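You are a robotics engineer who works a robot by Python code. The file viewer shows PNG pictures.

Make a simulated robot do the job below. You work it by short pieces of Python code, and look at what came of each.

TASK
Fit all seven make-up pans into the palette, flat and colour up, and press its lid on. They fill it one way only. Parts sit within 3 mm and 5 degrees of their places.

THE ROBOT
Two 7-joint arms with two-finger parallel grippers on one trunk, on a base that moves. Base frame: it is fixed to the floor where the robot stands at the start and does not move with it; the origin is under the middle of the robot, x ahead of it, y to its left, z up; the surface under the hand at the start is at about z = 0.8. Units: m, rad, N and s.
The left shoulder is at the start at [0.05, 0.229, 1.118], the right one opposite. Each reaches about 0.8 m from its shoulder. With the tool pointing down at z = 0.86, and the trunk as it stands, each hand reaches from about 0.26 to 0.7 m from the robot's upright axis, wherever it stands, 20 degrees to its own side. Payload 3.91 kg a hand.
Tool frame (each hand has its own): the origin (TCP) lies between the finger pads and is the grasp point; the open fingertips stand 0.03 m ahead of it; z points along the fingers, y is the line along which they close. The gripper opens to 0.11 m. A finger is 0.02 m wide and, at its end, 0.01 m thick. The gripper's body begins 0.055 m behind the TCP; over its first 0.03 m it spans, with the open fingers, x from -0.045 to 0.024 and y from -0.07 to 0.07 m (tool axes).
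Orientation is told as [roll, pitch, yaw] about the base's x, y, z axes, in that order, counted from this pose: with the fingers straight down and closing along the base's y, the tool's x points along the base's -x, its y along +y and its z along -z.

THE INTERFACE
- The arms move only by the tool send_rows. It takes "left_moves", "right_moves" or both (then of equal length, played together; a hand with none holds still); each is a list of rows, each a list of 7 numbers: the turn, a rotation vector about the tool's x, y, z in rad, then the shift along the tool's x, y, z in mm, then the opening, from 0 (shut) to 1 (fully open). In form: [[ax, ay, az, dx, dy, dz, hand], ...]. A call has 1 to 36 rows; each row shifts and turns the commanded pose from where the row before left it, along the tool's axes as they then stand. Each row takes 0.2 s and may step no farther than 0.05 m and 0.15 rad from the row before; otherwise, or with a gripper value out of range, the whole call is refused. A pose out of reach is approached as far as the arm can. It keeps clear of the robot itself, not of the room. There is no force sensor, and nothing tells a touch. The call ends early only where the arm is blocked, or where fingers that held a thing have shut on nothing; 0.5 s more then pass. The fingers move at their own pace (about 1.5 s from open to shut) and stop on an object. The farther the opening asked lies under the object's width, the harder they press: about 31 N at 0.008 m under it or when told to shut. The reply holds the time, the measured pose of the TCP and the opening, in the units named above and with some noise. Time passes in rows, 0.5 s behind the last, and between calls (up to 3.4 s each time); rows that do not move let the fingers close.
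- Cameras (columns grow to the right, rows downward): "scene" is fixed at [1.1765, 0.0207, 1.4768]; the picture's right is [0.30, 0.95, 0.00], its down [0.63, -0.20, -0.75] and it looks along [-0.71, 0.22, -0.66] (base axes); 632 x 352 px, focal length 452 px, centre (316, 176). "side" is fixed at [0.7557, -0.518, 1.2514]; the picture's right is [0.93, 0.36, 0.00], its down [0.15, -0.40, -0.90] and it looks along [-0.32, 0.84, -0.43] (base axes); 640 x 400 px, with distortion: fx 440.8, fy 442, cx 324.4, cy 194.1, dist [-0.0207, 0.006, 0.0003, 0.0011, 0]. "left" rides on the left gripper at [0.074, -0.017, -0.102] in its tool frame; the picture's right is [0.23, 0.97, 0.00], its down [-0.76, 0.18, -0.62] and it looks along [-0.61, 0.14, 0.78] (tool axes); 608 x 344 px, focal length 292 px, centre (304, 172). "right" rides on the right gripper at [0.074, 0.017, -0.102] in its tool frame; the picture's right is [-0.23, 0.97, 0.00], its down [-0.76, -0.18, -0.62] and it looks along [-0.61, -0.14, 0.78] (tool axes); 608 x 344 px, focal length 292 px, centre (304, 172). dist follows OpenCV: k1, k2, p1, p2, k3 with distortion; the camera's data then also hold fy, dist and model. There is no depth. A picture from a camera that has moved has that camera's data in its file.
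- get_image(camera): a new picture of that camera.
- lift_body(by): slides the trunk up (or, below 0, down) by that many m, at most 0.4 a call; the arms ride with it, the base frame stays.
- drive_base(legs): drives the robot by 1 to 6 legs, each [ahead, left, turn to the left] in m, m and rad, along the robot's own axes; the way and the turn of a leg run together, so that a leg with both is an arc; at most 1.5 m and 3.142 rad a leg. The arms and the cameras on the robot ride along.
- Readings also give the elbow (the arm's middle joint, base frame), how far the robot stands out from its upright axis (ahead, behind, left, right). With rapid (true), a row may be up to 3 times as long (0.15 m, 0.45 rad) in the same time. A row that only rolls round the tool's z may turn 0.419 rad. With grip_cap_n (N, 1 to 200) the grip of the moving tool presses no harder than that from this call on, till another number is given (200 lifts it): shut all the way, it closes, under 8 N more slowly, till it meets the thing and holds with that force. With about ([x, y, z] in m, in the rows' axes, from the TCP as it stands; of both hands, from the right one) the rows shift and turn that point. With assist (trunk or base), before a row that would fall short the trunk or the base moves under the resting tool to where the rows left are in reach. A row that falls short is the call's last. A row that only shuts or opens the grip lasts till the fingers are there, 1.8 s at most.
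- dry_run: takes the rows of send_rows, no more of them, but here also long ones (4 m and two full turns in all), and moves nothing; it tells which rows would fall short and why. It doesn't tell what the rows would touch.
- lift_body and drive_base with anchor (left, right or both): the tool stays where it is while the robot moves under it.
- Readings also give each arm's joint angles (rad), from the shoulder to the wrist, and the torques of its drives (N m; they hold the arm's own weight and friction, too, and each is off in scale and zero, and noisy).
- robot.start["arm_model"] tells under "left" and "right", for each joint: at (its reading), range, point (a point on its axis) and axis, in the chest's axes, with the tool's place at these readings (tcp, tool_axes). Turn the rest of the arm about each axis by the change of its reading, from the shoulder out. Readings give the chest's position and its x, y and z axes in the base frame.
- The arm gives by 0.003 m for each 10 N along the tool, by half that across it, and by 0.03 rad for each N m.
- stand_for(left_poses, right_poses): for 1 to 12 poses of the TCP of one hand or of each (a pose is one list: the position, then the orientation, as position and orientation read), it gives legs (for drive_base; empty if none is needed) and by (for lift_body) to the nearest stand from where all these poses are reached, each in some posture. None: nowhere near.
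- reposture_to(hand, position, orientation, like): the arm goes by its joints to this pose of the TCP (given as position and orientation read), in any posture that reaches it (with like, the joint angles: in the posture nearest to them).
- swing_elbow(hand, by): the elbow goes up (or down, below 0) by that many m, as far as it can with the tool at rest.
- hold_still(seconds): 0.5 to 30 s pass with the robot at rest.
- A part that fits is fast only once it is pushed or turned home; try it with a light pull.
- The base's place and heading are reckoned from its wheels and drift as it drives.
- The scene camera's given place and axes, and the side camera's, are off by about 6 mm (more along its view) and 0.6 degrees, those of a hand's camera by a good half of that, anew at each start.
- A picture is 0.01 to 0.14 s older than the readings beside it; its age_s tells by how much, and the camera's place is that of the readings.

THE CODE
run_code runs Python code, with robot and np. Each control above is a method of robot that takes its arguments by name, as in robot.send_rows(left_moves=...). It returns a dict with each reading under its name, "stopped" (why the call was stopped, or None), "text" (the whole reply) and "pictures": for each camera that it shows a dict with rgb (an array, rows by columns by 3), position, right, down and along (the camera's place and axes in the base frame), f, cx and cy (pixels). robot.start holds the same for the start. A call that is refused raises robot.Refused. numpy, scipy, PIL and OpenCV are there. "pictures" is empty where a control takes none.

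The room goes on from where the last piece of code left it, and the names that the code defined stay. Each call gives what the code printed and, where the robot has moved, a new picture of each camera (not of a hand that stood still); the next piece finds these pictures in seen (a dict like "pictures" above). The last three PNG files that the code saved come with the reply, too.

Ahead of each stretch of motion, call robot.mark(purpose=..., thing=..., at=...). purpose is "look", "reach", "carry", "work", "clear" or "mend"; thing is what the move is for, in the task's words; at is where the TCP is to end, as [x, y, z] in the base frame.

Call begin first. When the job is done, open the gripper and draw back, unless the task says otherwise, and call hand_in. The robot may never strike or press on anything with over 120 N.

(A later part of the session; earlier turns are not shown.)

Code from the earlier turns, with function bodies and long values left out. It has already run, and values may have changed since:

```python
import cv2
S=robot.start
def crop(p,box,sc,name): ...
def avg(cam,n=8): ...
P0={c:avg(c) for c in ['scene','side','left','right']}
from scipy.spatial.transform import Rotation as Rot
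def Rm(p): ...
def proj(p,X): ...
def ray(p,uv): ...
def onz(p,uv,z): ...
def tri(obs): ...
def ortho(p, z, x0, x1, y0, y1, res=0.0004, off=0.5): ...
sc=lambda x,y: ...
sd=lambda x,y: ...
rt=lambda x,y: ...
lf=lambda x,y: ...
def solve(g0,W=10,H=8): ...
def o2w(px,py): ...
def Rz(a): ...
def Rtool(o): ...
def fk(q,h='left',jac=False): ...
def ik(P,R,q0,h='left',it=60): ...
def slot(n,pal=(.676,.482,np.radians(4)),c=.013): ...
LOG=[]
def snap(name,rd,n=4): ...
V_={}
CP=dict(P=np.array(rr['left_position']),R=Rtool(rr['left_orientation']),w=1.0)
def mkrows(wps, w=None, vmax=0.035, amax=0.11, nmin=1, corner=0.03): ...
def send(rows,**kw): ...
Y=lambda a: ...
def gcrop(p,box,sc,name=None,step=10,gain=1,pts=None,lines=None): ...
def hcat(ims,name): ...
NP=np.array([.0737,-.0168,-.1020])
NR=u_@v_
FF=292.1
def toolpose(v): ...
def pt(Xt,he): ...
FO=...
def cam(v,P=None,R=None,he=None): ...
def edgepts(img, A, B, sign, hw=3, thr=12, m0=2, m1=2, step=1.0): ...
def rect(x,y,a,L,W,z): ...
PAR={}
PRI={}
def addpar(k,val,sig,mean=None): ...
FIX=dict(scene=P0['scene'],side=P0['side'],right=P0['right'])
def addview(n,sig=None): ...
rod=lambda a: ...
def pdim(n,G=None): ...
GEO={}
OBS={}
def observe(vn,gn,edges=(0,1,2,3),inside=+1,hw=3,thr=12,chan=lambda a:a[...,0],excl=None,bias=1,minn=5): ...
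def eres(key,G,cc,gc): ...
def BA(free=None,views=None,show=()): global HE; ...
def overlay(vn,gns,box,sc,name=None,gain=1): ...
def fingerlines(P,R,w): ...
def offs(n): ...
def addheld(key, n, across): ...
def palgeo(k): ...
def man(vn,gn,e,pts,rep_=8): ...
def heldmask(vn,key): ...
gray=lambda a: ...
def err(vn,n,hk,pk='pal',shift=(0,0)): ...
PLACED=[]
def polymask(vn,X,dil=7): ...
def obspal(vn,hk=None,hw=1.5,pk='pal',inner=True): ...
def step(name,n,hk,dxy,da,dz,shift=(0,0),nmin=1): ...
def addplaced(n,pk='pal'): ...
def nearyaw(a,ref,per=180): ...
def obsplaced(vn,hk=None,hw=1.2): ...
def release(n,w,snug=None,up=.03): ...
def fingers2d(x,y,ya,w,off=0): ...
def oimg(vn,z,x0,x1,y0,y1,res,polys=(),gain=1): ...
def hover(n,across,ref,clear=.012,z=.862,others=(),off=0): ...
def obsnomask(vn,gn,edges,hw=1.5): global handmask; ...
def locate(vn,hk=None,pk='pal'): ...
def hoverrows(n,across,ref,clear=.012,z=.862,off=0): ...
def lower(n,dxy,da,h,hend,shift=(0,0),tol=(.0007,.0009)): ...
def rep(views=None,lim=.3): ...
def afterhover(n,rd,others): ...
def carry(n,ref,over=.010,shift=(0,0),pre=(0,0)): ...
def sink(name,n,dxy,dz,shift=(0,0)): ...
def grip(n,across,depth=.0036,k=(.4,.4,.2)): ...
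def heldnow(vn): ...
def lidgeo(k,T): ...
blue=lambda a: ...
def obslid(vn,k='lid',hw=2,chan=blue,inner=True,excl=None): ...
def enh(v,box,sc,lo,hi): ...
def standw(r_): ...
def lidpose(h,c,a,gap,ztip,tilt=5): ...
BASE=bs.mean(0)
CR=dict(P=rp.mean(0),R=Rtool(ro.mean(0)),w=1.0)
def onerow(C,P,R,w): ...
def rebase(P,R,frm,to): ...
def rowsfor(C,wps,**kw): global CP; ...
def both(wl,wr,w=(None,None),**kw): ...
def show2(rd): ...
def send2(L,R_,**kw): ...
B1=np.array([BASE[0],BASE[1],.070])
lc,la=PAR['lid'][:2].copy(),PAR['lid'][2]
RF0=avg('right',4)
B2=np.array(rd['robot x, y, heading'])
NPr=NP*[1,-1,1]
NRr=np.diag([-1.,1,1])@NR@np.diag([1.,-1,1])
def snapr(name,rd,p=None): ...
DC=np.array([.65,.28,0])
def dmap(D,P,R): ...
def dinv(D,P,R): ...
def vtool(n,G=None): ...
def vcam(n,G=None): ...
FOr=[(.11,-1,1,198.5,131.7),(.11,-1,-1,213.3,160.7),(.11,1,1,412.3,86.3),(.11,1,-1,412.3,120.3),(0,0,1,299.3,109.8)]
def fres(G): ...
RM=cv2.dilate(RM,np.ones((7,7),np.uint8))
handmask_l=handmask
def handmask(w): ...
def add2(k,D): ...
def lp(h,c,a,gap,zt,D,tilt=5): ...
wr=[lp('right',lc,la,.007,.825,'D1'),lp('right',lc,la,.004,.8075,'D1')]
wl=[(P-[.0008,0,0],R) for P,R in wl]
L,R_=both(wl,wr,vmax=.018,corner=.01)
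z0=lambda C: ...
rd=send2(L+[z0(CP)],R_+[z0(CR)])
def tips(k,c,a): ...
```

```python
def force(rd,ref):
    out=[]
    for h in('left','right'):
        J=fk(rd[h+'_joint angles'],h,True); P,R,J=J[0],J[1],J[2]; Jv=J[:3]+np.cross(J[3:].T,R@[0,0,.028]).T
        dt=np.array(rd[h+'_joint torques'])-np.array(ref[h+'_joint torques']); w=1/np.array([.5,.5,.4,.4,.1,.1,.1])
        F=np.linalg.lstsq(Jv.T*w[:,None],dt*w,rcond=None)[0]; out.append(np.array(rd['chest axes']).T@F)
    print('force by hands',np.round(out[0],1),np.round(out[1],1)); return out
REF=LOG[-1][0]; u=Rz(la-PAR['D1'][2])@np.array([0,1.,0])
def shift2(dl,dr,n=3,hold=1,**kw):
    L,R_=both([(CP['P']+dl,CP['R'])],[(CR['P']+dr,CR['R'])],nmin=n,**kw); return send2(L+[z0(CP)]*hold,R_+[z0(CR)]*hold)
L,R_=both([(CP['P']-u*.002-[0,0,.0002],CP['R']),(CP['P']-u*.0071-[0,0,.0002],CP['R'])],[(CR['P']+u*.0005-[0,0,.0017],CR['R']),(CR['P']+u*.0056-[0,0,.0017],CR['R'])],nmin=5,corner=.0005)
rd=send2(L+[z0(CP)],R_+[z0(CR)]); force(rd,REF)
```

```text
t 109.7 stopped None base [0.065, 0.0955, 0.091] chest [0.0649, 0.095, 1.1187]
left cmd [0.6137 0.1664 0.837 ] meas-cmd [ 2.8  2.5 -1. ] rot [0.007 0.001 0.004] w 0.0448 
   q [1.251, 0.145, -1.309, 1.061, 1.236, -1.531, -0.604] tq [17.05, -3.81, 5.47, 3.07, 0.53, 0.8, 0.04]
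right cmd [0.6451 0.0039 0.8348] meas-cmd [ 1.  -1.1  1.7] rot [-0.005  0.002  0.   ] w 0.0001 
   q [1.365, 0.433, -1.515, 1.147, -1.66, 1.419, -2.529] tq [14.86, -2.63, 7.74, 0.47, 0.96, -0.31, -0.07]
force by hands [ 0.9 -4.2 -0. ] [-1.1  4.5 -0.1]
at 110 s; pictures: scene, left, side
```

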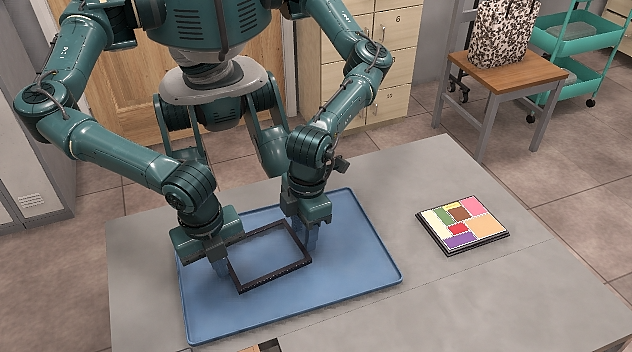

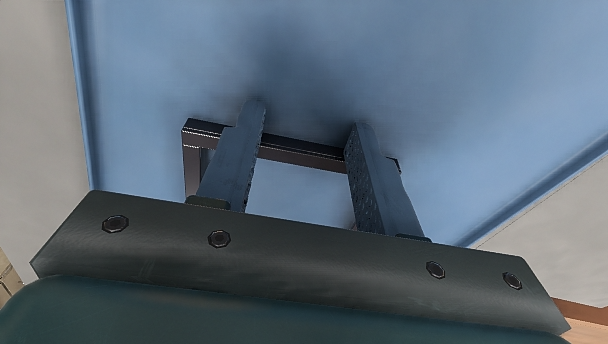

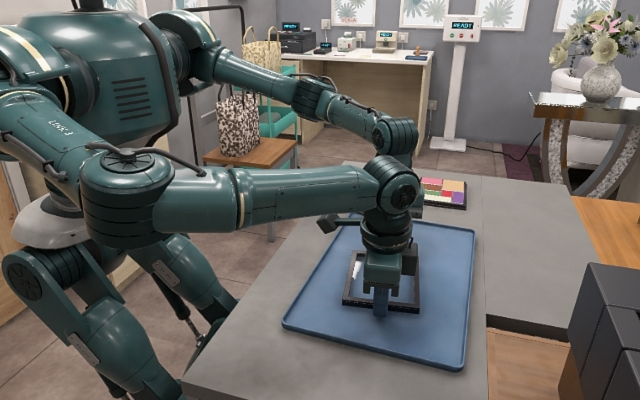

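```python
rd=shift2(-u*.0035,u*.0035); force(rd,REF)
snap('L3',rd); snapr('R3',rd); add2('3','D1')
def addlid(k,init,sig=(.004,.004,.003,.02,.02,.02)):
    addpar(k,init,sig); lidgeo(k,lambda G,vn,X,k=k:X@(Rz(G[k][5])@rod([G[k][3],G[k][4],0])).T+G[k][:3])
addlid('l3',[*lc,PAR['lz'][0],0,0,la])
for hw in(4,1.5):
    obslid('L3','l3',hw=hw,inner=hw<2); obslid('R3','l3',hw=hw,inner=False)
    BA(['l3','v_L3','v_R3'],['L3','R3'],show=['l3','v_L3','v_R3'] if hw<2 else [])
tips('3',PAR['l3'][:2],PAR['l3'][5]); rep(['L3','R3'])
hcat([overlay('L3',['l3_ot','l3_ob'],(160,80,430,240),3,gain=1.5),overlay('R3',['l3_ot'],(260,0,608,220),2)],'a.png')
gcrop(avg('side',2),(335,240,430,320),12,'b.png',gain=1.6)
```

```text
t 110.6 stopped None base [0.065, 0.0955, 0.091] chest [0.0645, 0.095, 1.1187]
left cmd [0.6144 0.1629 0.837 ] meas-cmd [ 2.3  5.6 -1.5] rot [0.022 0.002 0.011] w 0.0448 
   q [1.253, 0.136, -1.312, 1.049, 1.23, -1.536, -0.6] tq [17.44, -7.64, 6.21, 4.83, 1.37, 1.86, 0.07]
right cmd [0.6444 0.0074 0.8348] meas-cmd [ 2.9 -3.5  0.4] rot [-0.015  0.001 -0.001] w 0.0001 
   q [1.367, 0.424, -1.518, 1.134, -1.663, 1.424, -2.527] tq [12.29, -6.78, 7.7, 1.62, 1.79, -1.59, -0.09]
force by hands [  1.6 -10.5   0.4] [ 0.2 11.9 -6.1]
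l3 [631.04  85.87 813.62   0.44  -0.98 199.39] +- [0.4  0.41 0.7  7.64 5.2  3.1 ]
v_L3 [-0.15 -0.04 -0.04 -0.02  0.04  0.01] +- [0.34 0.36 0.37 0.8  0.8  0.8 ]
v_R3 [ 0.21  0.09  0.09  0.09 -0.06 -0.2 ] +- [0.38 0.42 0.45 0.99 1.   0.97]
L3 [[-24.6, 72.6, 806.0], [29.4, 72.6, 806.1]]
R3 [[-9.7, -70.9, 806.5], [10.3, -71.2, 806.4]]
at 111 s; pictures: scene, side, a.png, b.png
```

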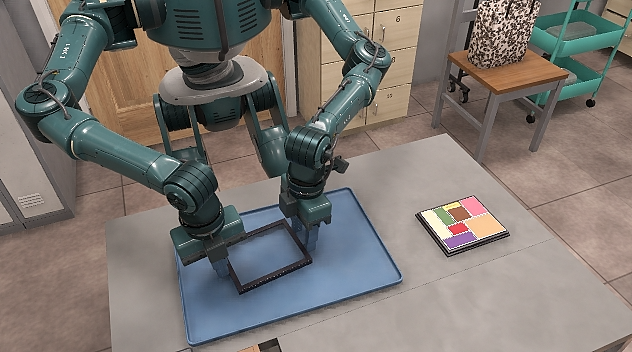

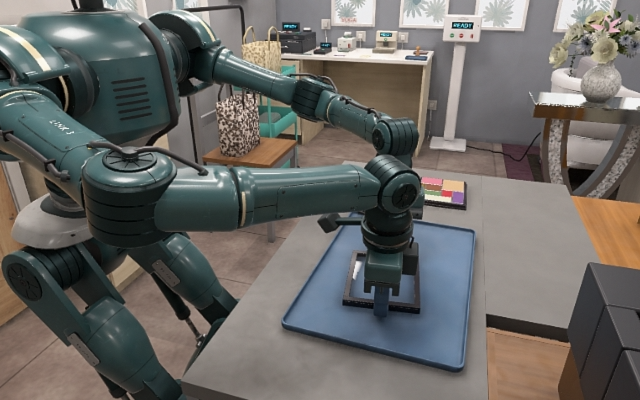

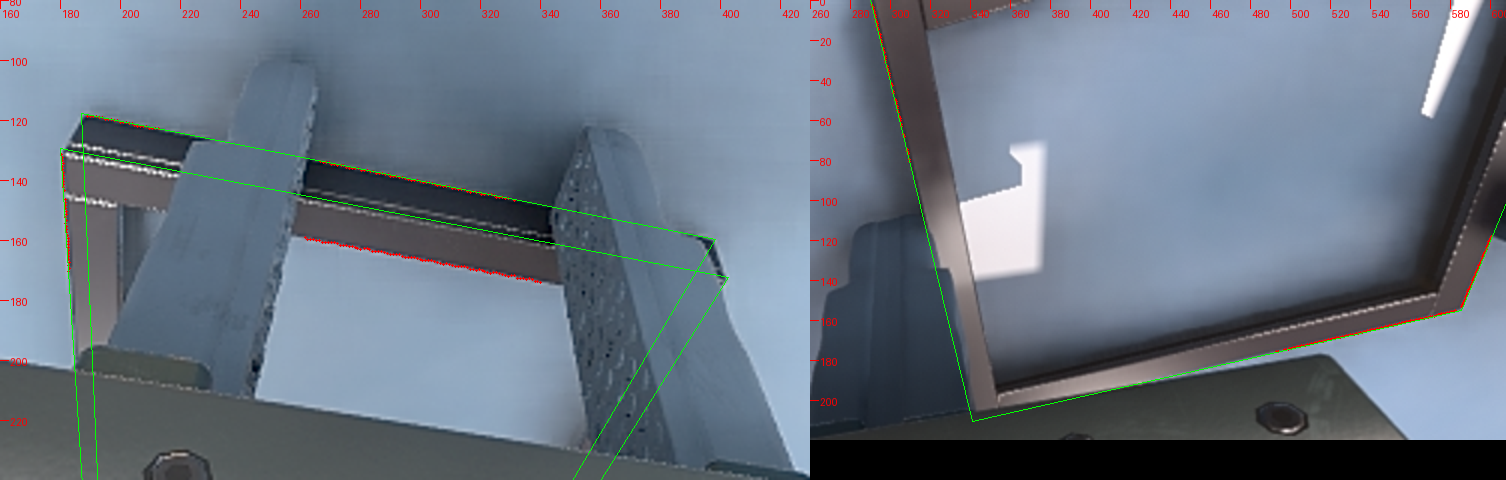

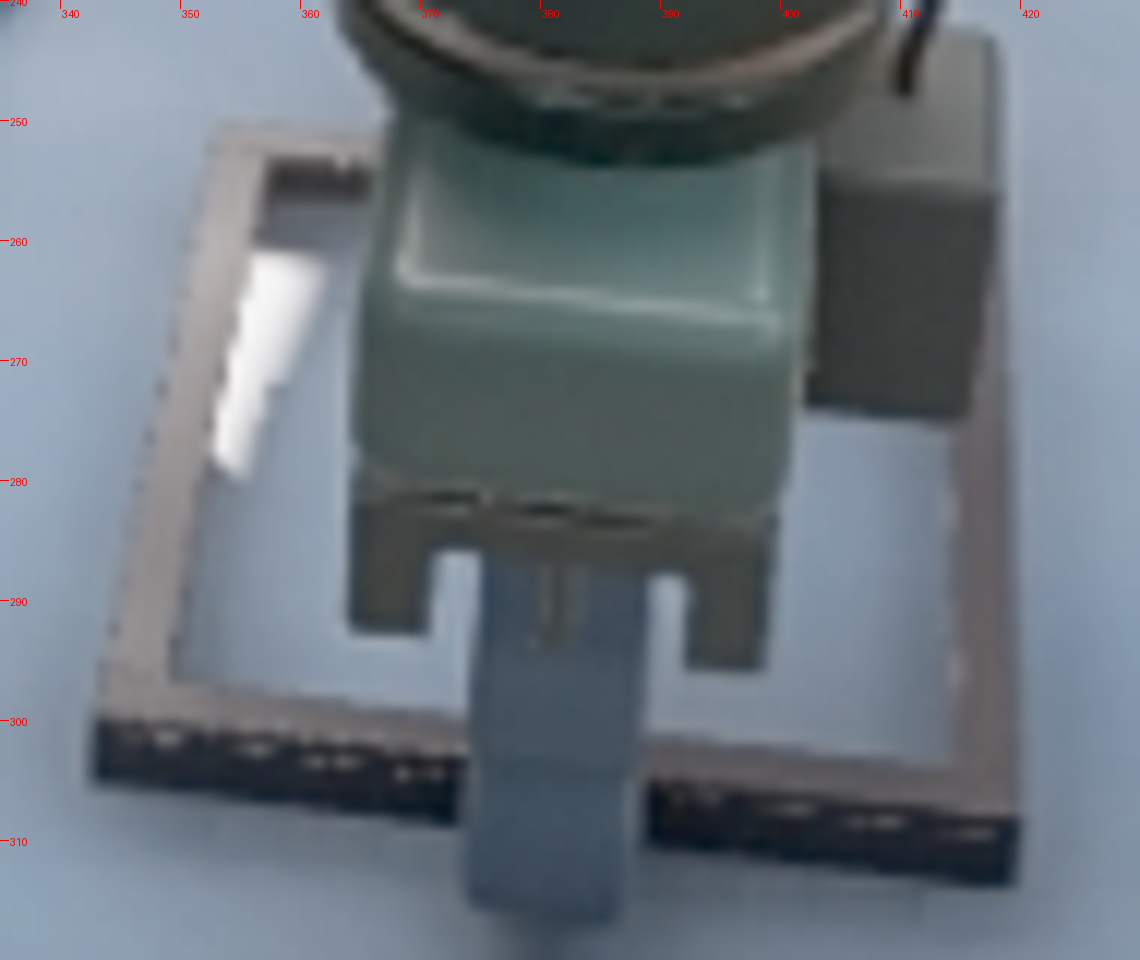

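```python
robot.mark(purpose='carry',thing='lid',at=[*map(float,lidpose('left',PAR['pal'][:2],PAR['pal'][2],0,.808)[0])])
rd=shift2([0,0,.036],[0,0,.0368],n=5,hold=0,vmax=.012); force(rd,REF)
snap('L4',rd); snapr('R4',rd); add2('4','D1')
addlid('l4',PAR['l3']+[0,0,.036,0,0,0])
for hw in(4,1.5):
    obslid('L4','l4',hw=hw,inner=hw<2); obslid('R4','l4',hw=hw,inner=False)
    BA(['l4','v_L4','v_R4'],['L4','R4'],show=['l4','v_L4','v_R4'] if hw<2 else [])
tips('4',PAR['l4'][:2],PAR['l4'][5]); rep(['L4','R4'])
hcat([overlay('L4',['l4_ot','l4_ob'],(160,80,430,240),3,gain=1.5),overlay('R4',['l4_ot'],(260,0,608,220),2)],'a.png')
```

```text
t 112.1 stopped None base [0.065, 0.0955, 0.091] chest [0.065, 0.0949, 1.1187]
left cmd [0.6144 0.1629 0.873 ] meas-cmd [ 2.3  4.8 -1. ] rot [0.024 0.006 0.008] w 0.0449 
   q [1.302, 0.141, -1.281, 1.079, 1.253, -1.604, -0.585] tq [17.53, -7.68, 6.87, 4.73, 1.47, 2.24, 0.11]
right cmd [0.6444 0.0074 0.8716] meas-cmd [ 1.8 -4.  -2. ] rot [-0.016  0.001 -0.008] w 0.0001 
   q [1.419, 0.438, -1.499, 1.171, -1.639, 1.484, -2.501] tq [14.57, -6.36, 9.54, 2.97, 2.38, -1.24, -0.05]
force by hands [  2.4 -11.8   0.7] [-3.1 11.9  0.8]
l4 [630.84  85.93 847.64   2.01  -3.31 198.17] +- [0.38 0.4  0.6  5.65 5.12 2.64]
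v_L4 [-0.16 -0.22  0.13 -0.04  0.03 -0.01] +- [0.33 0.35 0.37 0.8  0.8  0.8 ]
v_R4 [ 0.25  0.34 -0.16 -0.06 -0.05 -0.19] +- [0.36 0.41 0.44 0.99 1.   0.97]
L4 [[-24.5, 72.7, 842.3], [29.5, 72.7, 842.3]]
R4 [[-9.8, -70.8, 840.4], [10.2, -71.2, 840.3]]
at 112 s; pictures: scene, right, left, side, a.png
```

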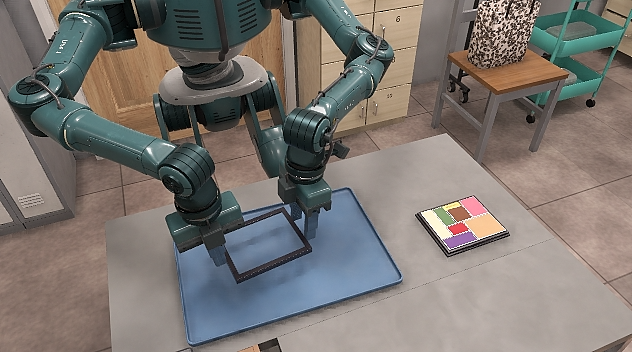

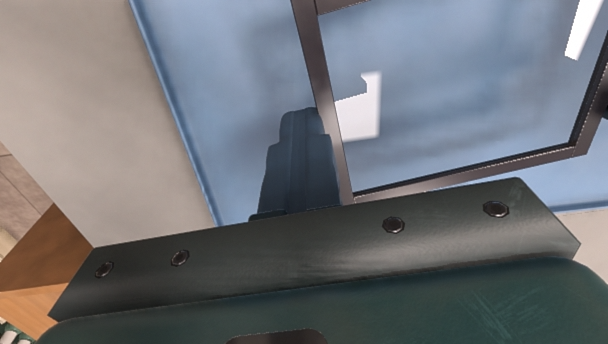

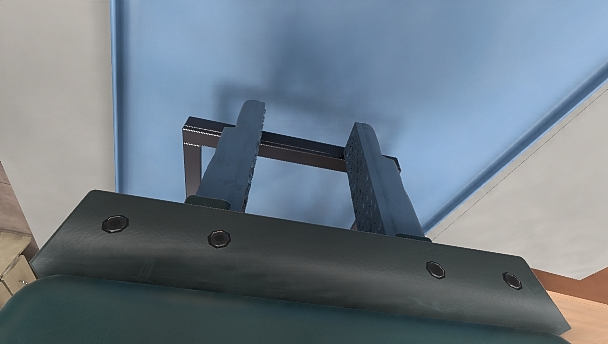

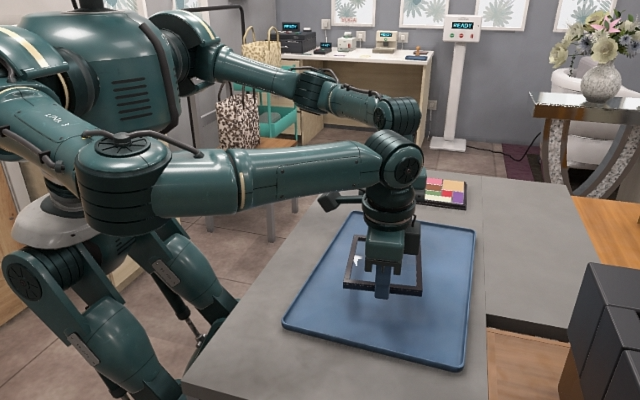

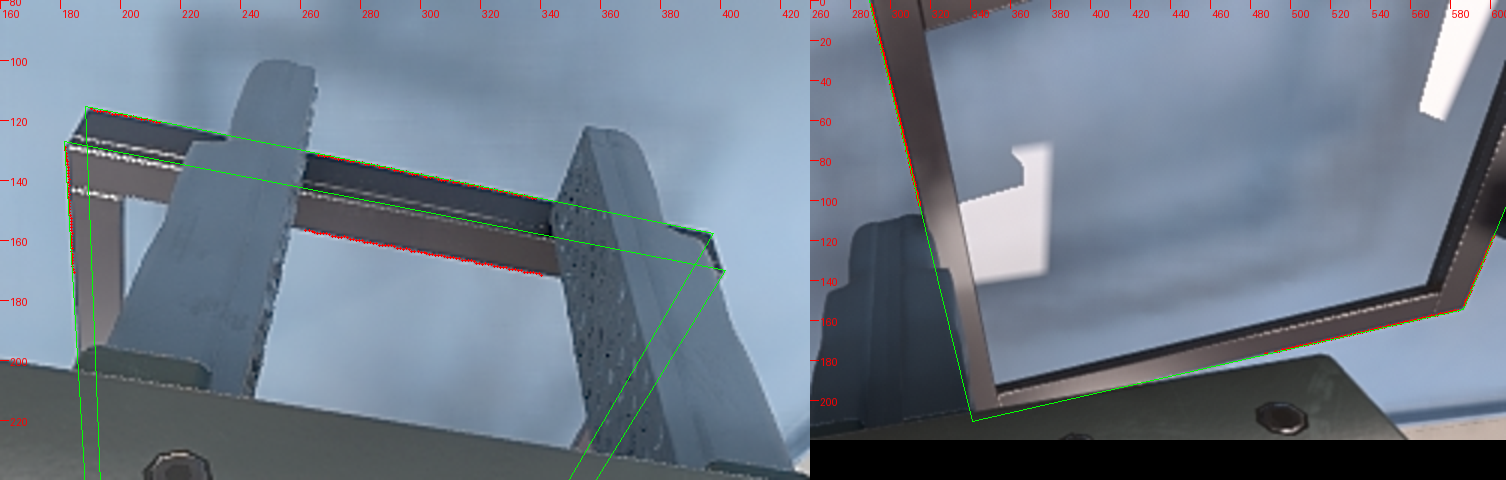

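```python
def drive(dw):
    global B2
    v=Rz(-B2[2])[:2,:2]@np.array(dw); rd=robot.drive_base(legs=[[float(v[0]),float(v[1]),0.]]); Bn=np.array(rd['robot x, y, heading'])
    for C in(CP,CR): C['P'],C['R']=rebase(C['P'],C['R'],B2,Bn)
    B2=Bn; show2(rd); force(rd,REF); return rd
def lidnow(k,prev,rd,D):
    snap('L'+k,rd); snapr('R'+k,rd); add2(k,D)
    P0_,R0_=vtool('L'+prev);P1,R1=vtool('L'+k); Q0=vtool('R'+prev)[0];Q1=vtool('R'+k)[0]
    ini=PAR['l'+prev].copy(); ini[:3]+=(P1+Q1-P0_-Q0)/2; ini[5]+=Rot.from_matrix(R1@R0_.T).as_rotvec()[2]; addlid('l'+k,ini)
def fitlid(k):
    for hw in(3,1.5):
        obslid('L'+k,'l'+k,hw=hw,inner=hw<2); obslid('R'+k,'l'+k,hw=hw,inner=False)
        BA(['l'+k,'v_L'+k,'v_R'+k],['L'+k,'R'+k],show=['l'+k] if hw<2 else [])
    tips(k,PAR['l'+k][:2],PAR['l'+k][5]); rep(['L'+k,'R'+k])
rd=drive([0,.08]); lidnow('5','4',rd,'D1'); fitlid('5')
```

```text
t 113.7 stopped None base [0.0637, 0.1738, 0.094] chest [0.0656, 0.1733, 1.1183]
left cmd [0.6129 0.2429 0.873 ] meas-cmd [ 5.1  4.  -1.3] rot [0.022 0.003 0.006] w 0.0449 
   q [1.302, 0.143, -1.281, 1.08, 1.253, -1.606, -0.583] tq [17.36, -7.32, 6.71, 4.7, 1.43, 2.24, 0.11]
right cmd [0.6434 0.0874 0.8716] meas-cmd [ 3.7 -4.6 -0.7] rot [-0.016  0.001 -0.011] w 0.0001 
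   q [1.419, 0.438, -1.499, 1.171, -1.639, 1.484, -2.501] tq [14.74, -6.43, 9.32, 2.43, 2.33, -1.37, -0.01]
force by hands [  2.6 -11.7   0.3] [-2.4 12.1  0.3]
l5 [631.16 165.08 847.85   1.41  -1.44 198.32] +- [0.39 0.41 0.67 7.05 5.22 2.94]
L5 [[-24.6, 72.5, 842.3], [29.4, 72.5, 842.3]]
R5 [[-9.7, -70.8, 840.8], [10.3, -71.1, 840.7]]
at 114 s; pictures: scene, right, left, side
```

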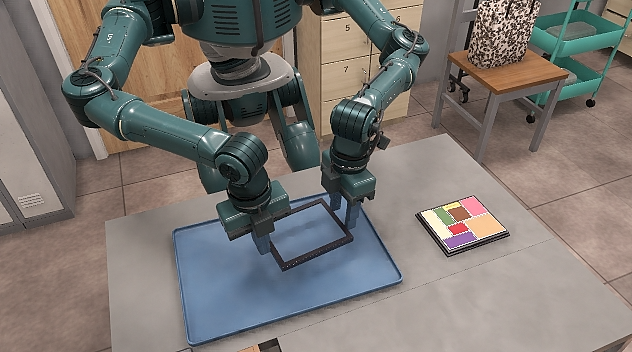

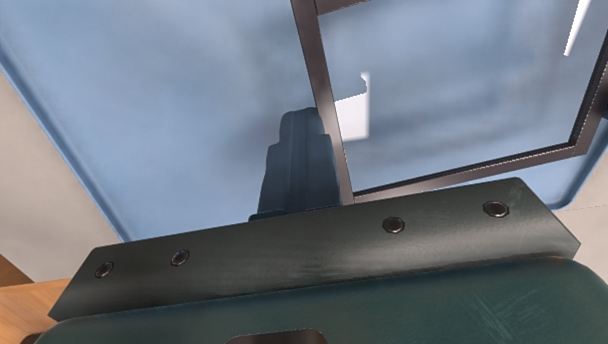

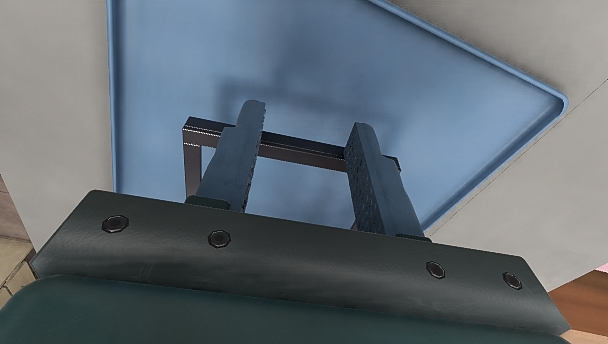

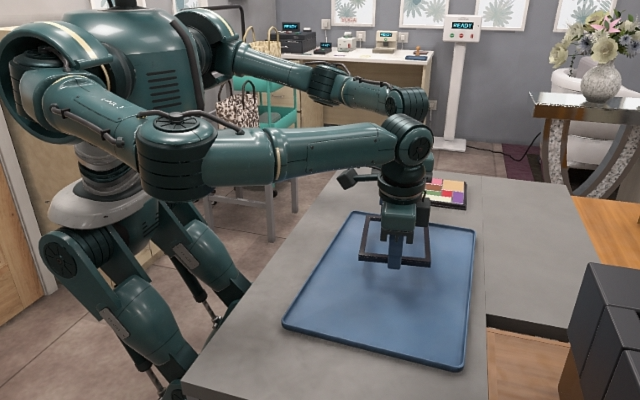

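```python
def rigidrows(dt,drot,n,extra=0,c=None):
    c=(CP['P']+CR['P'])/2+[0,0,-.027] if c is None else c
    k=np.arange(n); v=np.minimum(1,np.minimum(k+.7,n-k-.3)/2.5); ss=np.cumsum(v)/v.sum(); out=[]
    uu=CP['P']-CR['P']; uu[2]=0; uu/=np.linalg.norm(uu)
    for C,sg in((CP,-1),(CR,1)):
        P,R=C['P'],C['R']; rows=[]
        for s__ in ss:
            M=rod(np.array(drot)*s__); Pn=M@(C['P']+sg*uu*extra-c)+c+np.array(dt)*s__; Rn=M@C['R']
            rows.append([*map(float,Rot.from_matrix(R.T@Rn).as_rotvec()),*map(float,R.T@(Pn-P)*1000),C['w']]); P,R=Pn,Rn
        out.append(rows)
    return out
rd=send2(*rigidrows([.040,.004,0],[0,0,PAR['pal'][2]-PAR['l5'][5]],8,extra=.0025)); force(rd,REF)
lidnow('6','5',rd,'D1'); fitlid('6')
```

```text
t 115.6 stopped None base [0.0637, 0.1741, 0.094] chest [0.0658, 0.1735, 1.1183]
left cmd [0.6631 0.2457 0.873 ] meas-cmd [ 5.7  5.7 -1.2] rot [0.027 0.005 0.01 ] w 0.0448 
   q [1.374, -0.042, -1.272, 0.625, 1.258, -1.553, -0.96] tq [18.22, -10.45, 5.54, 6.45, 2.7, 1.78, 0.02]
right cmd [0.6732 0.0926 0.8716] meas-cmd [ 4.  -5.2 -1.1] rot [-0.025  0.005 -0.008] w 0.0001 
   q [1.431, 0.34, -1.497, 0.965, -1.642, 1.484, -2.482] tq [15.85, -8.4, 9.28, 3.15, 2.69, -1.82, -0.04]
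force by hands [  0.6 -14.4   1.3] [-0.6 14.9  0.1]
l6 [671.62 170.26 846.48  27.04   8.31  69.27] +- [0.4  0.4  0.72 8.27 5.51 3.11]
L6 [[-25.4, 71.6, 841.6], [28.6, 71.9, 841.5]]
R6 [[-10.1, -70.4, 840.7], [9.9, -70.7, 840.6]]
at 116 s; pictures: scene, right, left, side
```

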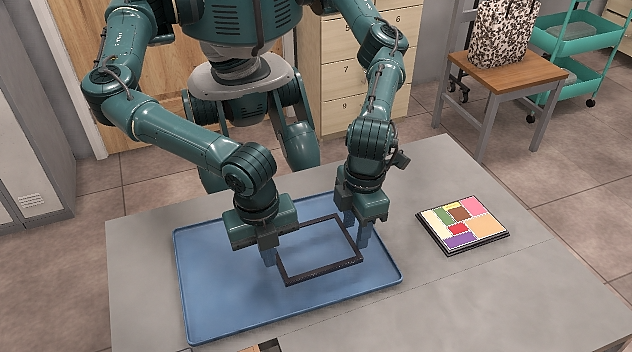

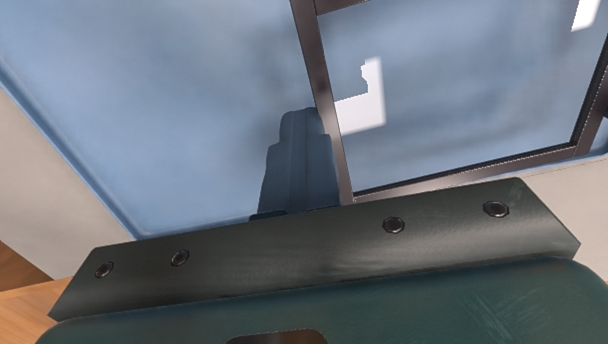

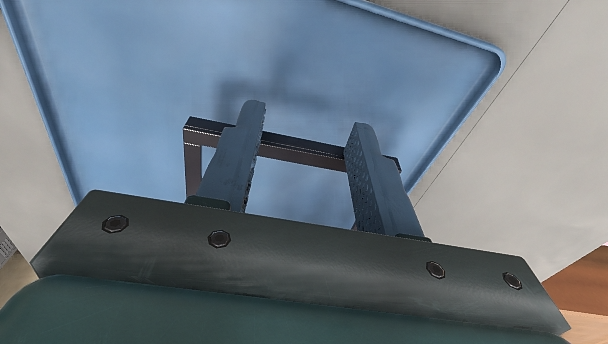

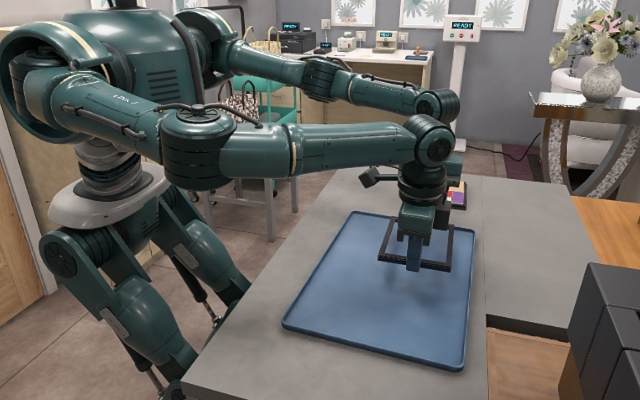

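```python
rd=drive([.003,.282]); addpar('D2',PAR['D1'],[.01,.01,.02]); lidnow('7','6',rd,'D2')
overlay('L7',['l7_ot','l7_ob','pal_fb'],(140,30,460,240),5,'a.png',gain=1.3); overlay('R7',['l7_ot','pal_ot'],(260,0,608,220),4,'b.png')
```

```text
t 118.8 stopped None base [0.0688, 0.4668, 0.091] chest [0.0708, 0.4639, 1.1185]
left cmd [0.6684 0.5369 0.873 ] meas-cmd [ 4.9  5.1 -0.8] rot [0.031 0.006 0.01 ] w 0.0448 
   q [1.375, -0.044, -1.274, 0.625, 1.257, -1.555, -0.958] tq [17.97, -10.23, 5.72, 6.32, 2.66, 1.86, 0.1]
right cmd [0.6781 0.3838 0.8716] meas-cmd [ 3.9 -8.7 -2. ] rot [-0.026  0.004 -0.004] w 0.0001 
   q [1.431, 0.34, -1.497, 0.967, -1.642, 1.484, -2.482] tq [15.71, -8.39, 9.59, 3.13, 2.79, -1.74, 0.0]
force by hands [  1.  -14.5   0.8] [-1.2 14.9  0.5]
at 119 s; pictures: scene, right, left, side, a.png, b.png
```

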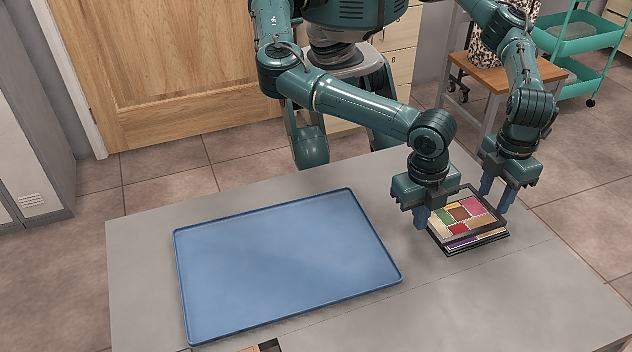

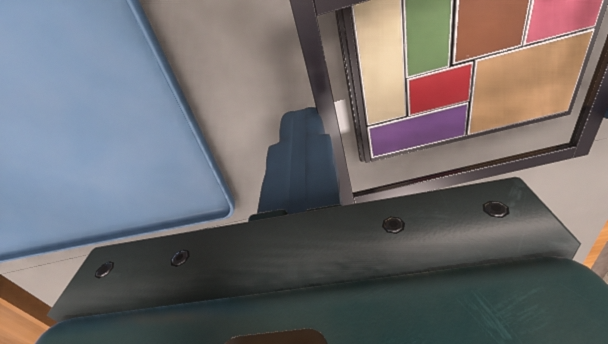

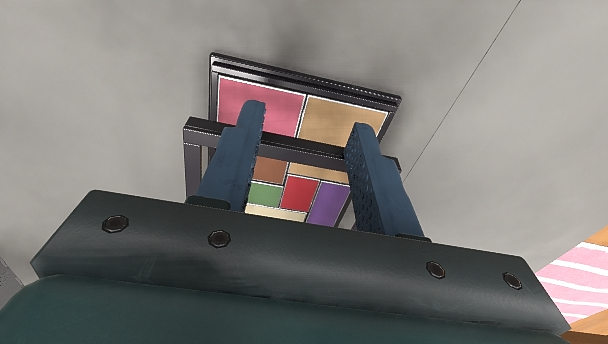

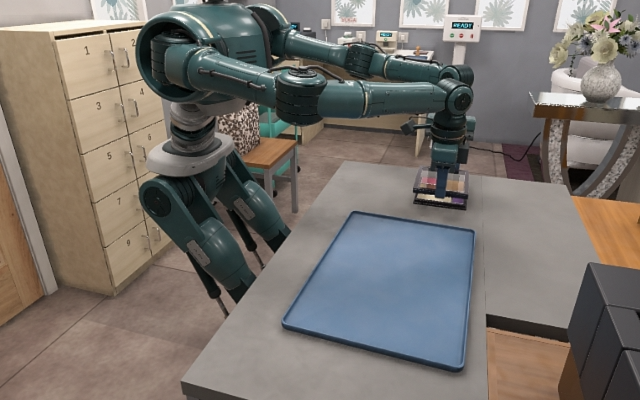

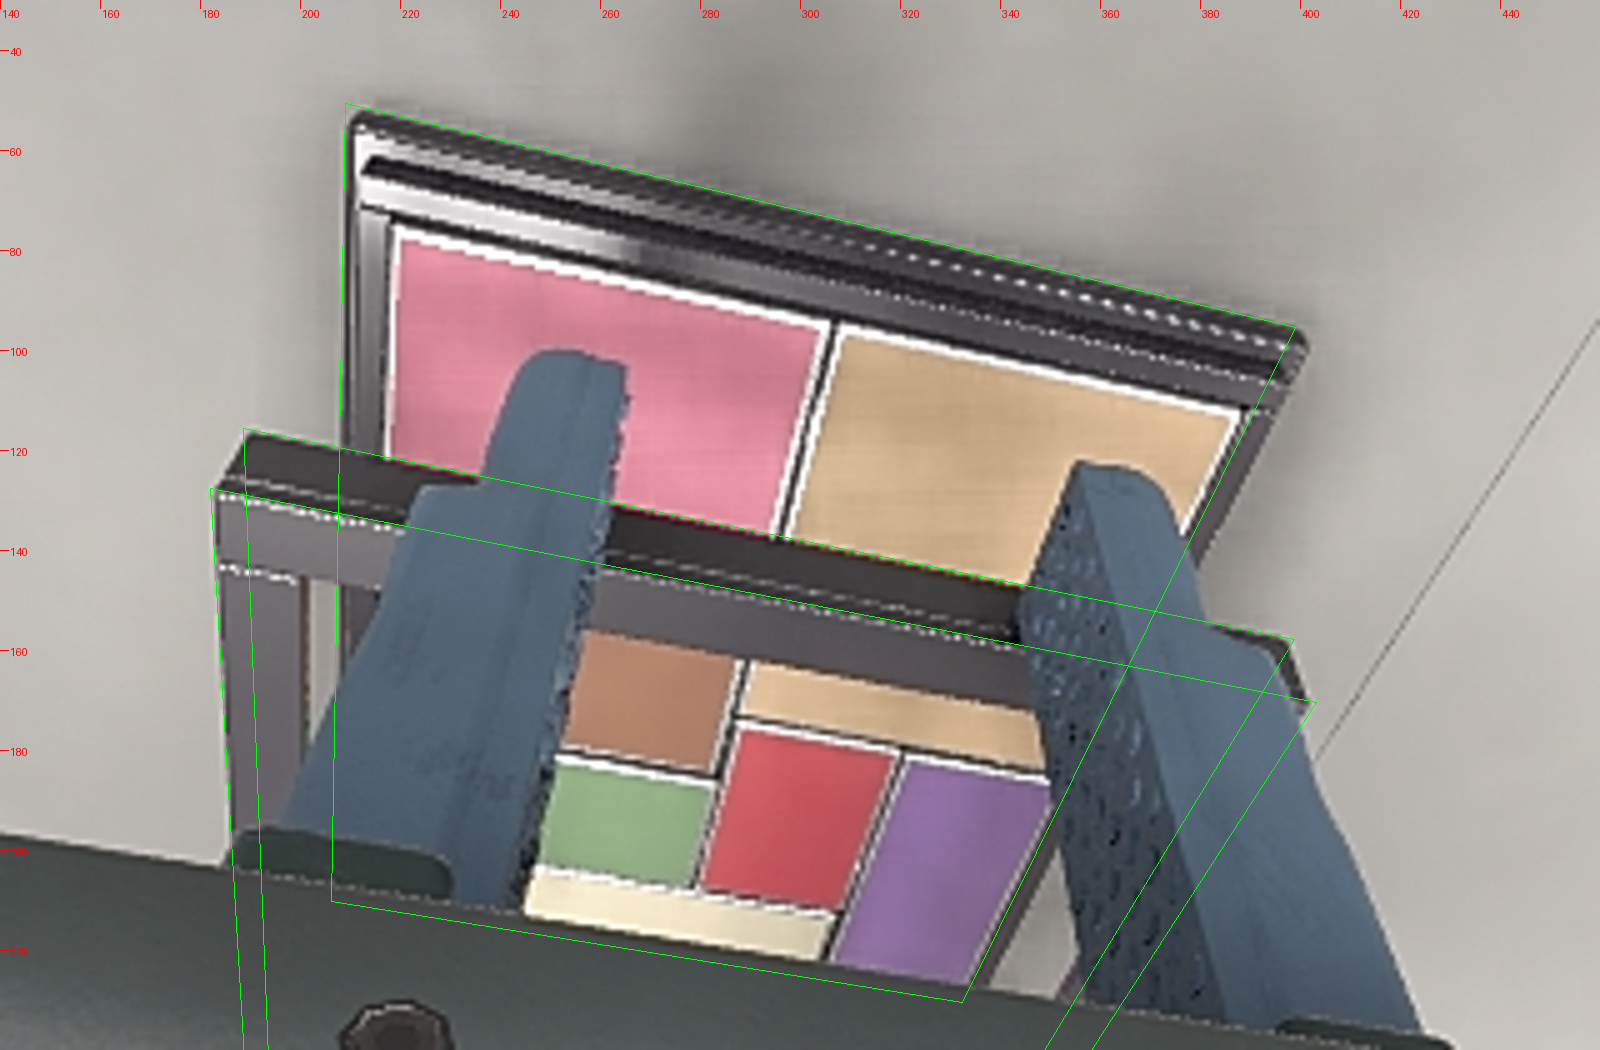

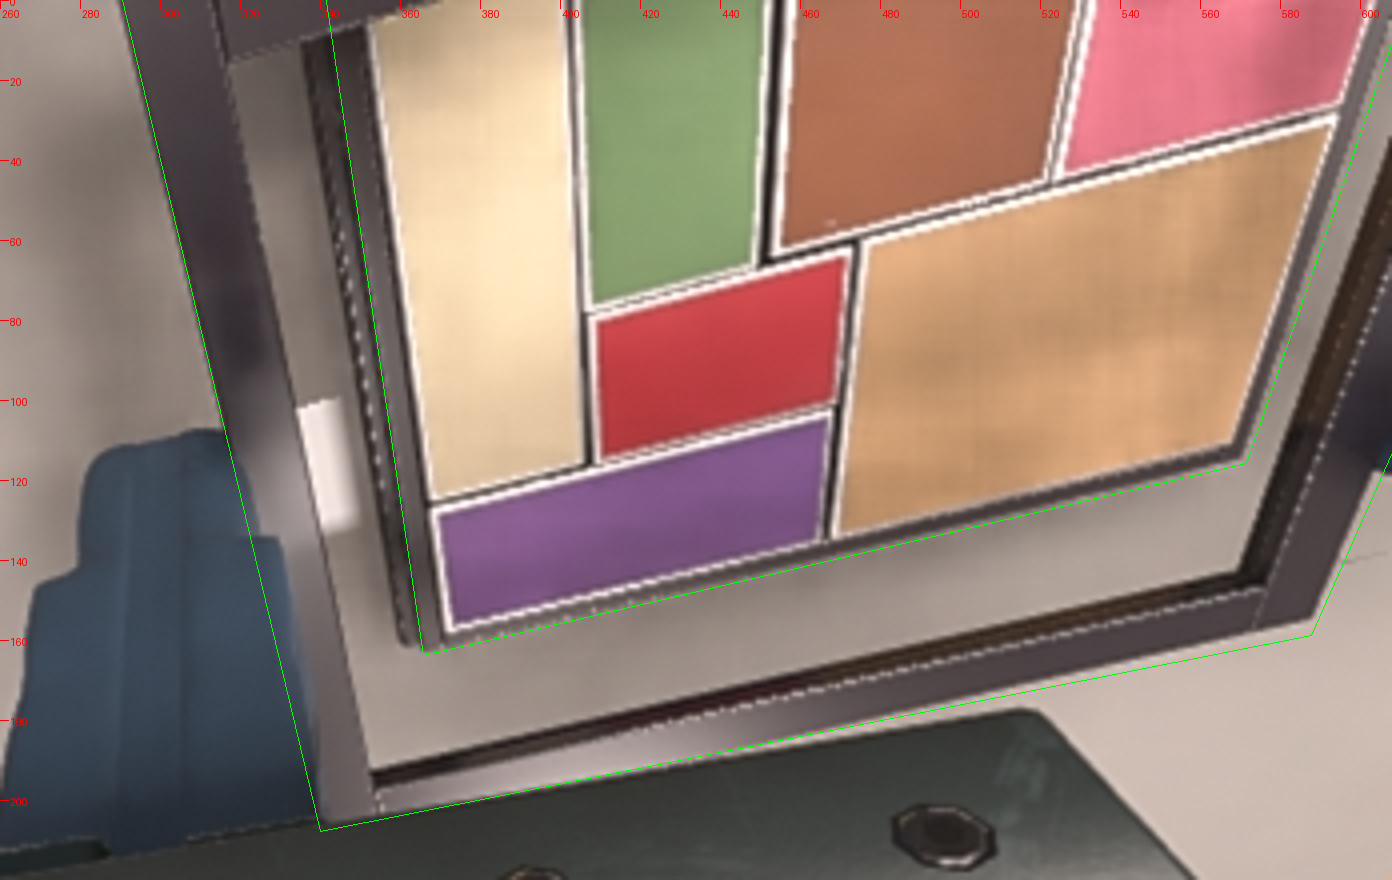

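```python
PAR['p_green']=PAR['p_green']+[.00057,-.00054,-.003]; PAR['p_pink']=PAR['p_pink']+[0,.0002,.002]; PAR['p_purple']=PAR['p_purple']+[.0002,0,0]
for n in PLACED: addpar('p_'+n,PAR['p_'+n],[.0002,.0002,.004])
def lidmask(vn,k,dil=5):
    c=vcam(vn); m=polymask(vn,np.vstack([GEO[k+'_ot'](PAR,vn),GEO[k+'_ob'](PAR,vn)]),1)
    Xb=GEO[k+'_ob'](PAR,vn); Xb=Xb.mean(0)+(Xb-Xb.mean(0))*.953
    hole=polymask(vn,GEO[k+'_it'](PAR,vn),1)&polymask(vn,GEO[k+'_ib'](PAR,vn),1)&polymask(vn,Xb,1)
    return cv2.dilate(m&(1-hole),np.ones((dil,dil),np.uint8))
def obsunder(vn,k,hw,pans=True):
    ex=lidmask(vn,k,7); c=vcam(vn)
    for e in range(4):
        best=None
        for g in('_ot','_ft','_fb'):
            X=GEO['pal'+g](PAR,vn); m=(X[e]+X[(e+1)%4])/2; out=m-X.mean(0); out/=np.linalg.norm(out)
            val=((m-c['position'])@out)/(c['position'][2]-m[2]); OBS.pop((vn,'pal'+g,e),None)
            if best is None or val>best[0]: best=(val,g)
        observe(vn,'pal'+best[1],(e,),-1,hw,chan=gray,excl=ex,thr=14)
    if pans:
        for m in PLACED: observe(vn,'p_'+m,hw=min(hw,1.5),excl=ex,thr=22,chan=gray)
def fitall(k,D,first=4):
    vs=['L'+k,'R'+k]; lk='l'+k; fr=[lk,'v_L'+k,'v_R'+k]+([D] if D else [])
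    for i,hw in enumerate((first,2,1.5,1.2)):
        for vn in vs: obslid(vn,lk,hw=hw,chan=gray,inner=i>0); obsunder(vn,lk,hw,i>0)
        BA(fr,vs,show=fr if i==3 else ())
    rep(vs,.4); pl=PAR['pal']; l=PAR[lk]
    X=(GEO[lk+'_ob'](PAR,0)-[*pl[:2],PAR['pz'][0]])@Rz(pl[2]); print('lid bottom centre vs palette mm',np.round(X.mean(0)*1000,2),'corner z',np.round(X[:,2]*1000,1),'yaw deg %.2f'%np.degrees(l[5]-pl[2]))
    tips(k,l[:2],l[5])
    overlay('L'+k,[lk+'_ot',lk+'_ob'],(140,30,460,240),4,'a.png',gain=1.3); overlay('R'+k,[lk+'_ot'],(260,0,608,220),4,'b.png')
    return X.mean(0),l[5]-pl[2]
for v in('v_L7','v_R7'): PRI[v][1][:3]=.0008
e7,a7=fitall('7','D2',5)
```

```text
l7 [674.31 459.43 847.66   8.87   8.36  70.77] +- [0.11 0.06 0.35 5.65 3.11 1.31]
v_L7 [-0.66 -0.23 -0.32 -0.61 -0.34  0.34] +- [0.57 0.57 0.13 0.72 0.76 0.71]
v_R7 [ 0.65  0.23  0.64  0.19  0.25 -0.71] +- [0.57 0.57 0.16 0.77 0.87 0.81]
D2 [-1.54  0.79  2.48] +- [0.59 0.57 0.87]
('L7', 'pal_ft', 1) 60 med 0.41 sd 0.18
('R7', 'l7_it', 1) 11 med 0.02 sd 0.61
('R7', 'p_tan', 3) 83 med -0.59 sd 0.24
lid bottom centre vs palette mm [ -1.2  -21.32  26.56] corner z [26.7 27.7 26.4 25.4] yaw deg 0.02
L7 [[-25.2, 72.0, 842.1], [28.8, 72.0, 842.0]]
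R7 [[-9.8, -70.6, 840.9], [10.2, -70.9, 840.8]]
at 119 s; pictures: a.png, b.png
```

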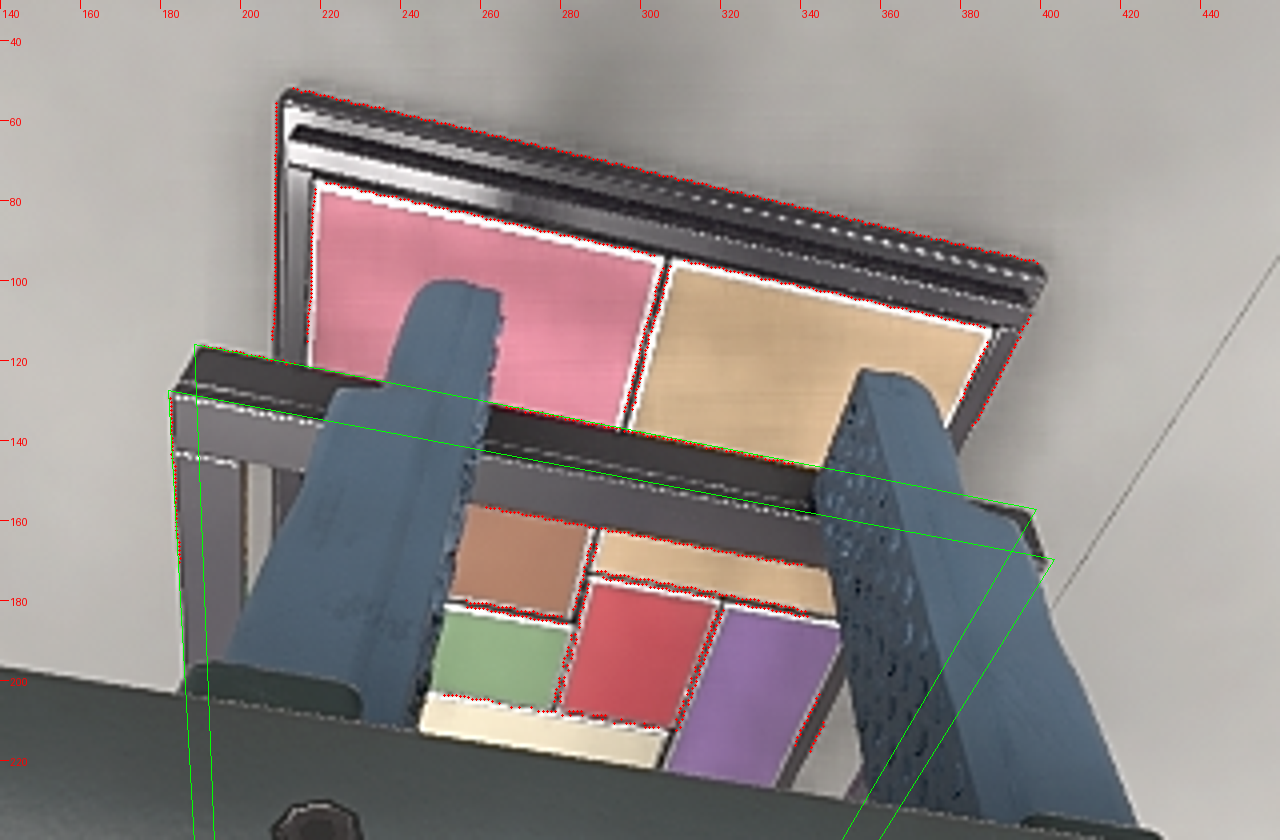

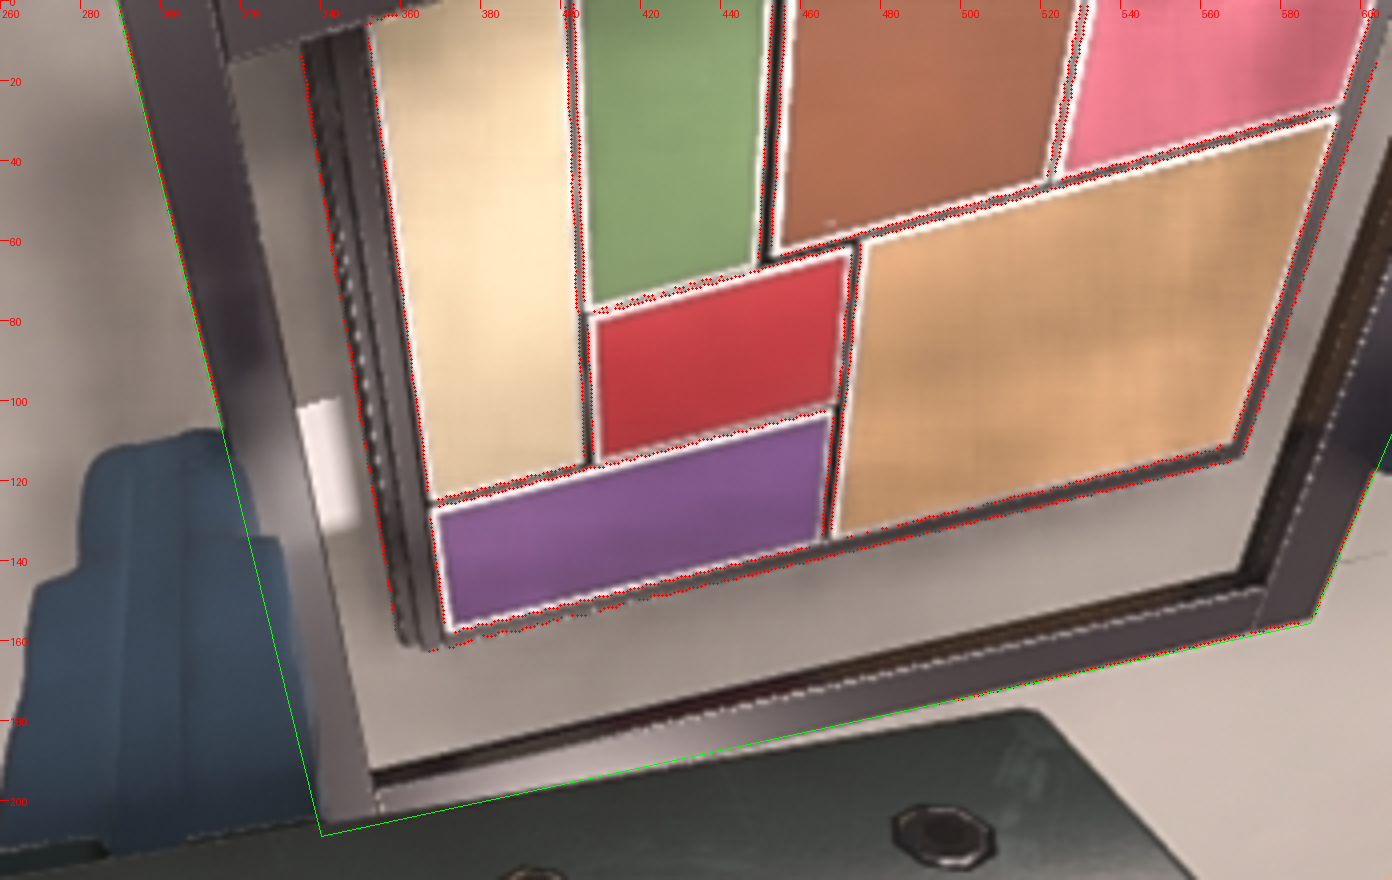

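```python
MP=Rz(PAR['pal'][2]-PAR['D2'][2])
L,R_=rigidrows(MP@[-e7[0],-e7[1],-(e7[2]-.0045)],[-.005,-.005,-a7],6)
rd=send2(L+[z0(CP)],R_+[z0(CR)]); force(rd,REF); lidnow('8','7',rd,'D2')
for v in('v_L8','v_R8'): PRI[v][1][:3]=.0008
e8,a8=fitall('8',None,3)
```

```text
t 120.6 stopped None base [0.0688, 0.4671, 0.091] chest [0.0709, 0.4644, 1.1185]
left cmd [0.668  0.5584 0.8505] meas-cmd [ 4.6  7.1 -2.7] rot [ 0.032 -0.001  0.011] w 0.0448 
   q [1.328, 0.017, -1.274, 0.67, 1.241, -1.517, -0.979] tq [17.89, -10.84, 5.78, 6.69, 2.86, 1.67, 0.01]
right cmd [0.6776 0.4053 0.85  ] meas-cmd [ 5.7 -6.2 -2.3] rot [-0.02   0.004 -0.01 ] w 0.0001 
   q [1.4, 0.272, -1.511, 0.904, -1.662, 1.44, -2.47] tq [16.04, -9.25, 9.57, 3.27, 2.55, -1.97, -0.06]
force by hands [  0.  -14.8   1.2] [ 0.1 15.2  0.1]
l8 [674.52 481.62 825.4   -8.46  -8.42  75.77] +- [0.13 0.07 0.34 5.29 2.72 1.17]
v_L8 [-0.41 -1.02  0.6  -0.16  0.14  0.22] +- [0.09 0.23 0.29 0.79 0.79 0.76]
v_R8 [-0.22 -1.13  1.05  0.55 -0.27 -1.21] +- [0.1  0.05 0.15 0.78 0.84 0.61]
('R8', 'l8_it', 1) 13 med 0.07 sd 0.50
('R8', 'pal_ot', 0) 133 med -0.47 sd 0.14
('R8', 'pal_ot', 3) 184 med -0.47 sd 0.24
lid bottom centre vs palette mm [0.75 0.61 4.31] corner z [4.2 3.2 4.4 5.4] yaw deg 0.31
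L8 [[-24.8, 72.5, 818.9], [29.2, 72.2, 819.3]]
R8 [[-9.9, -70.5, 818.9], [10.1, -71.0, 819.0]]
at 121 s; pictures: scene, right, left, side, a.png, b.png
```

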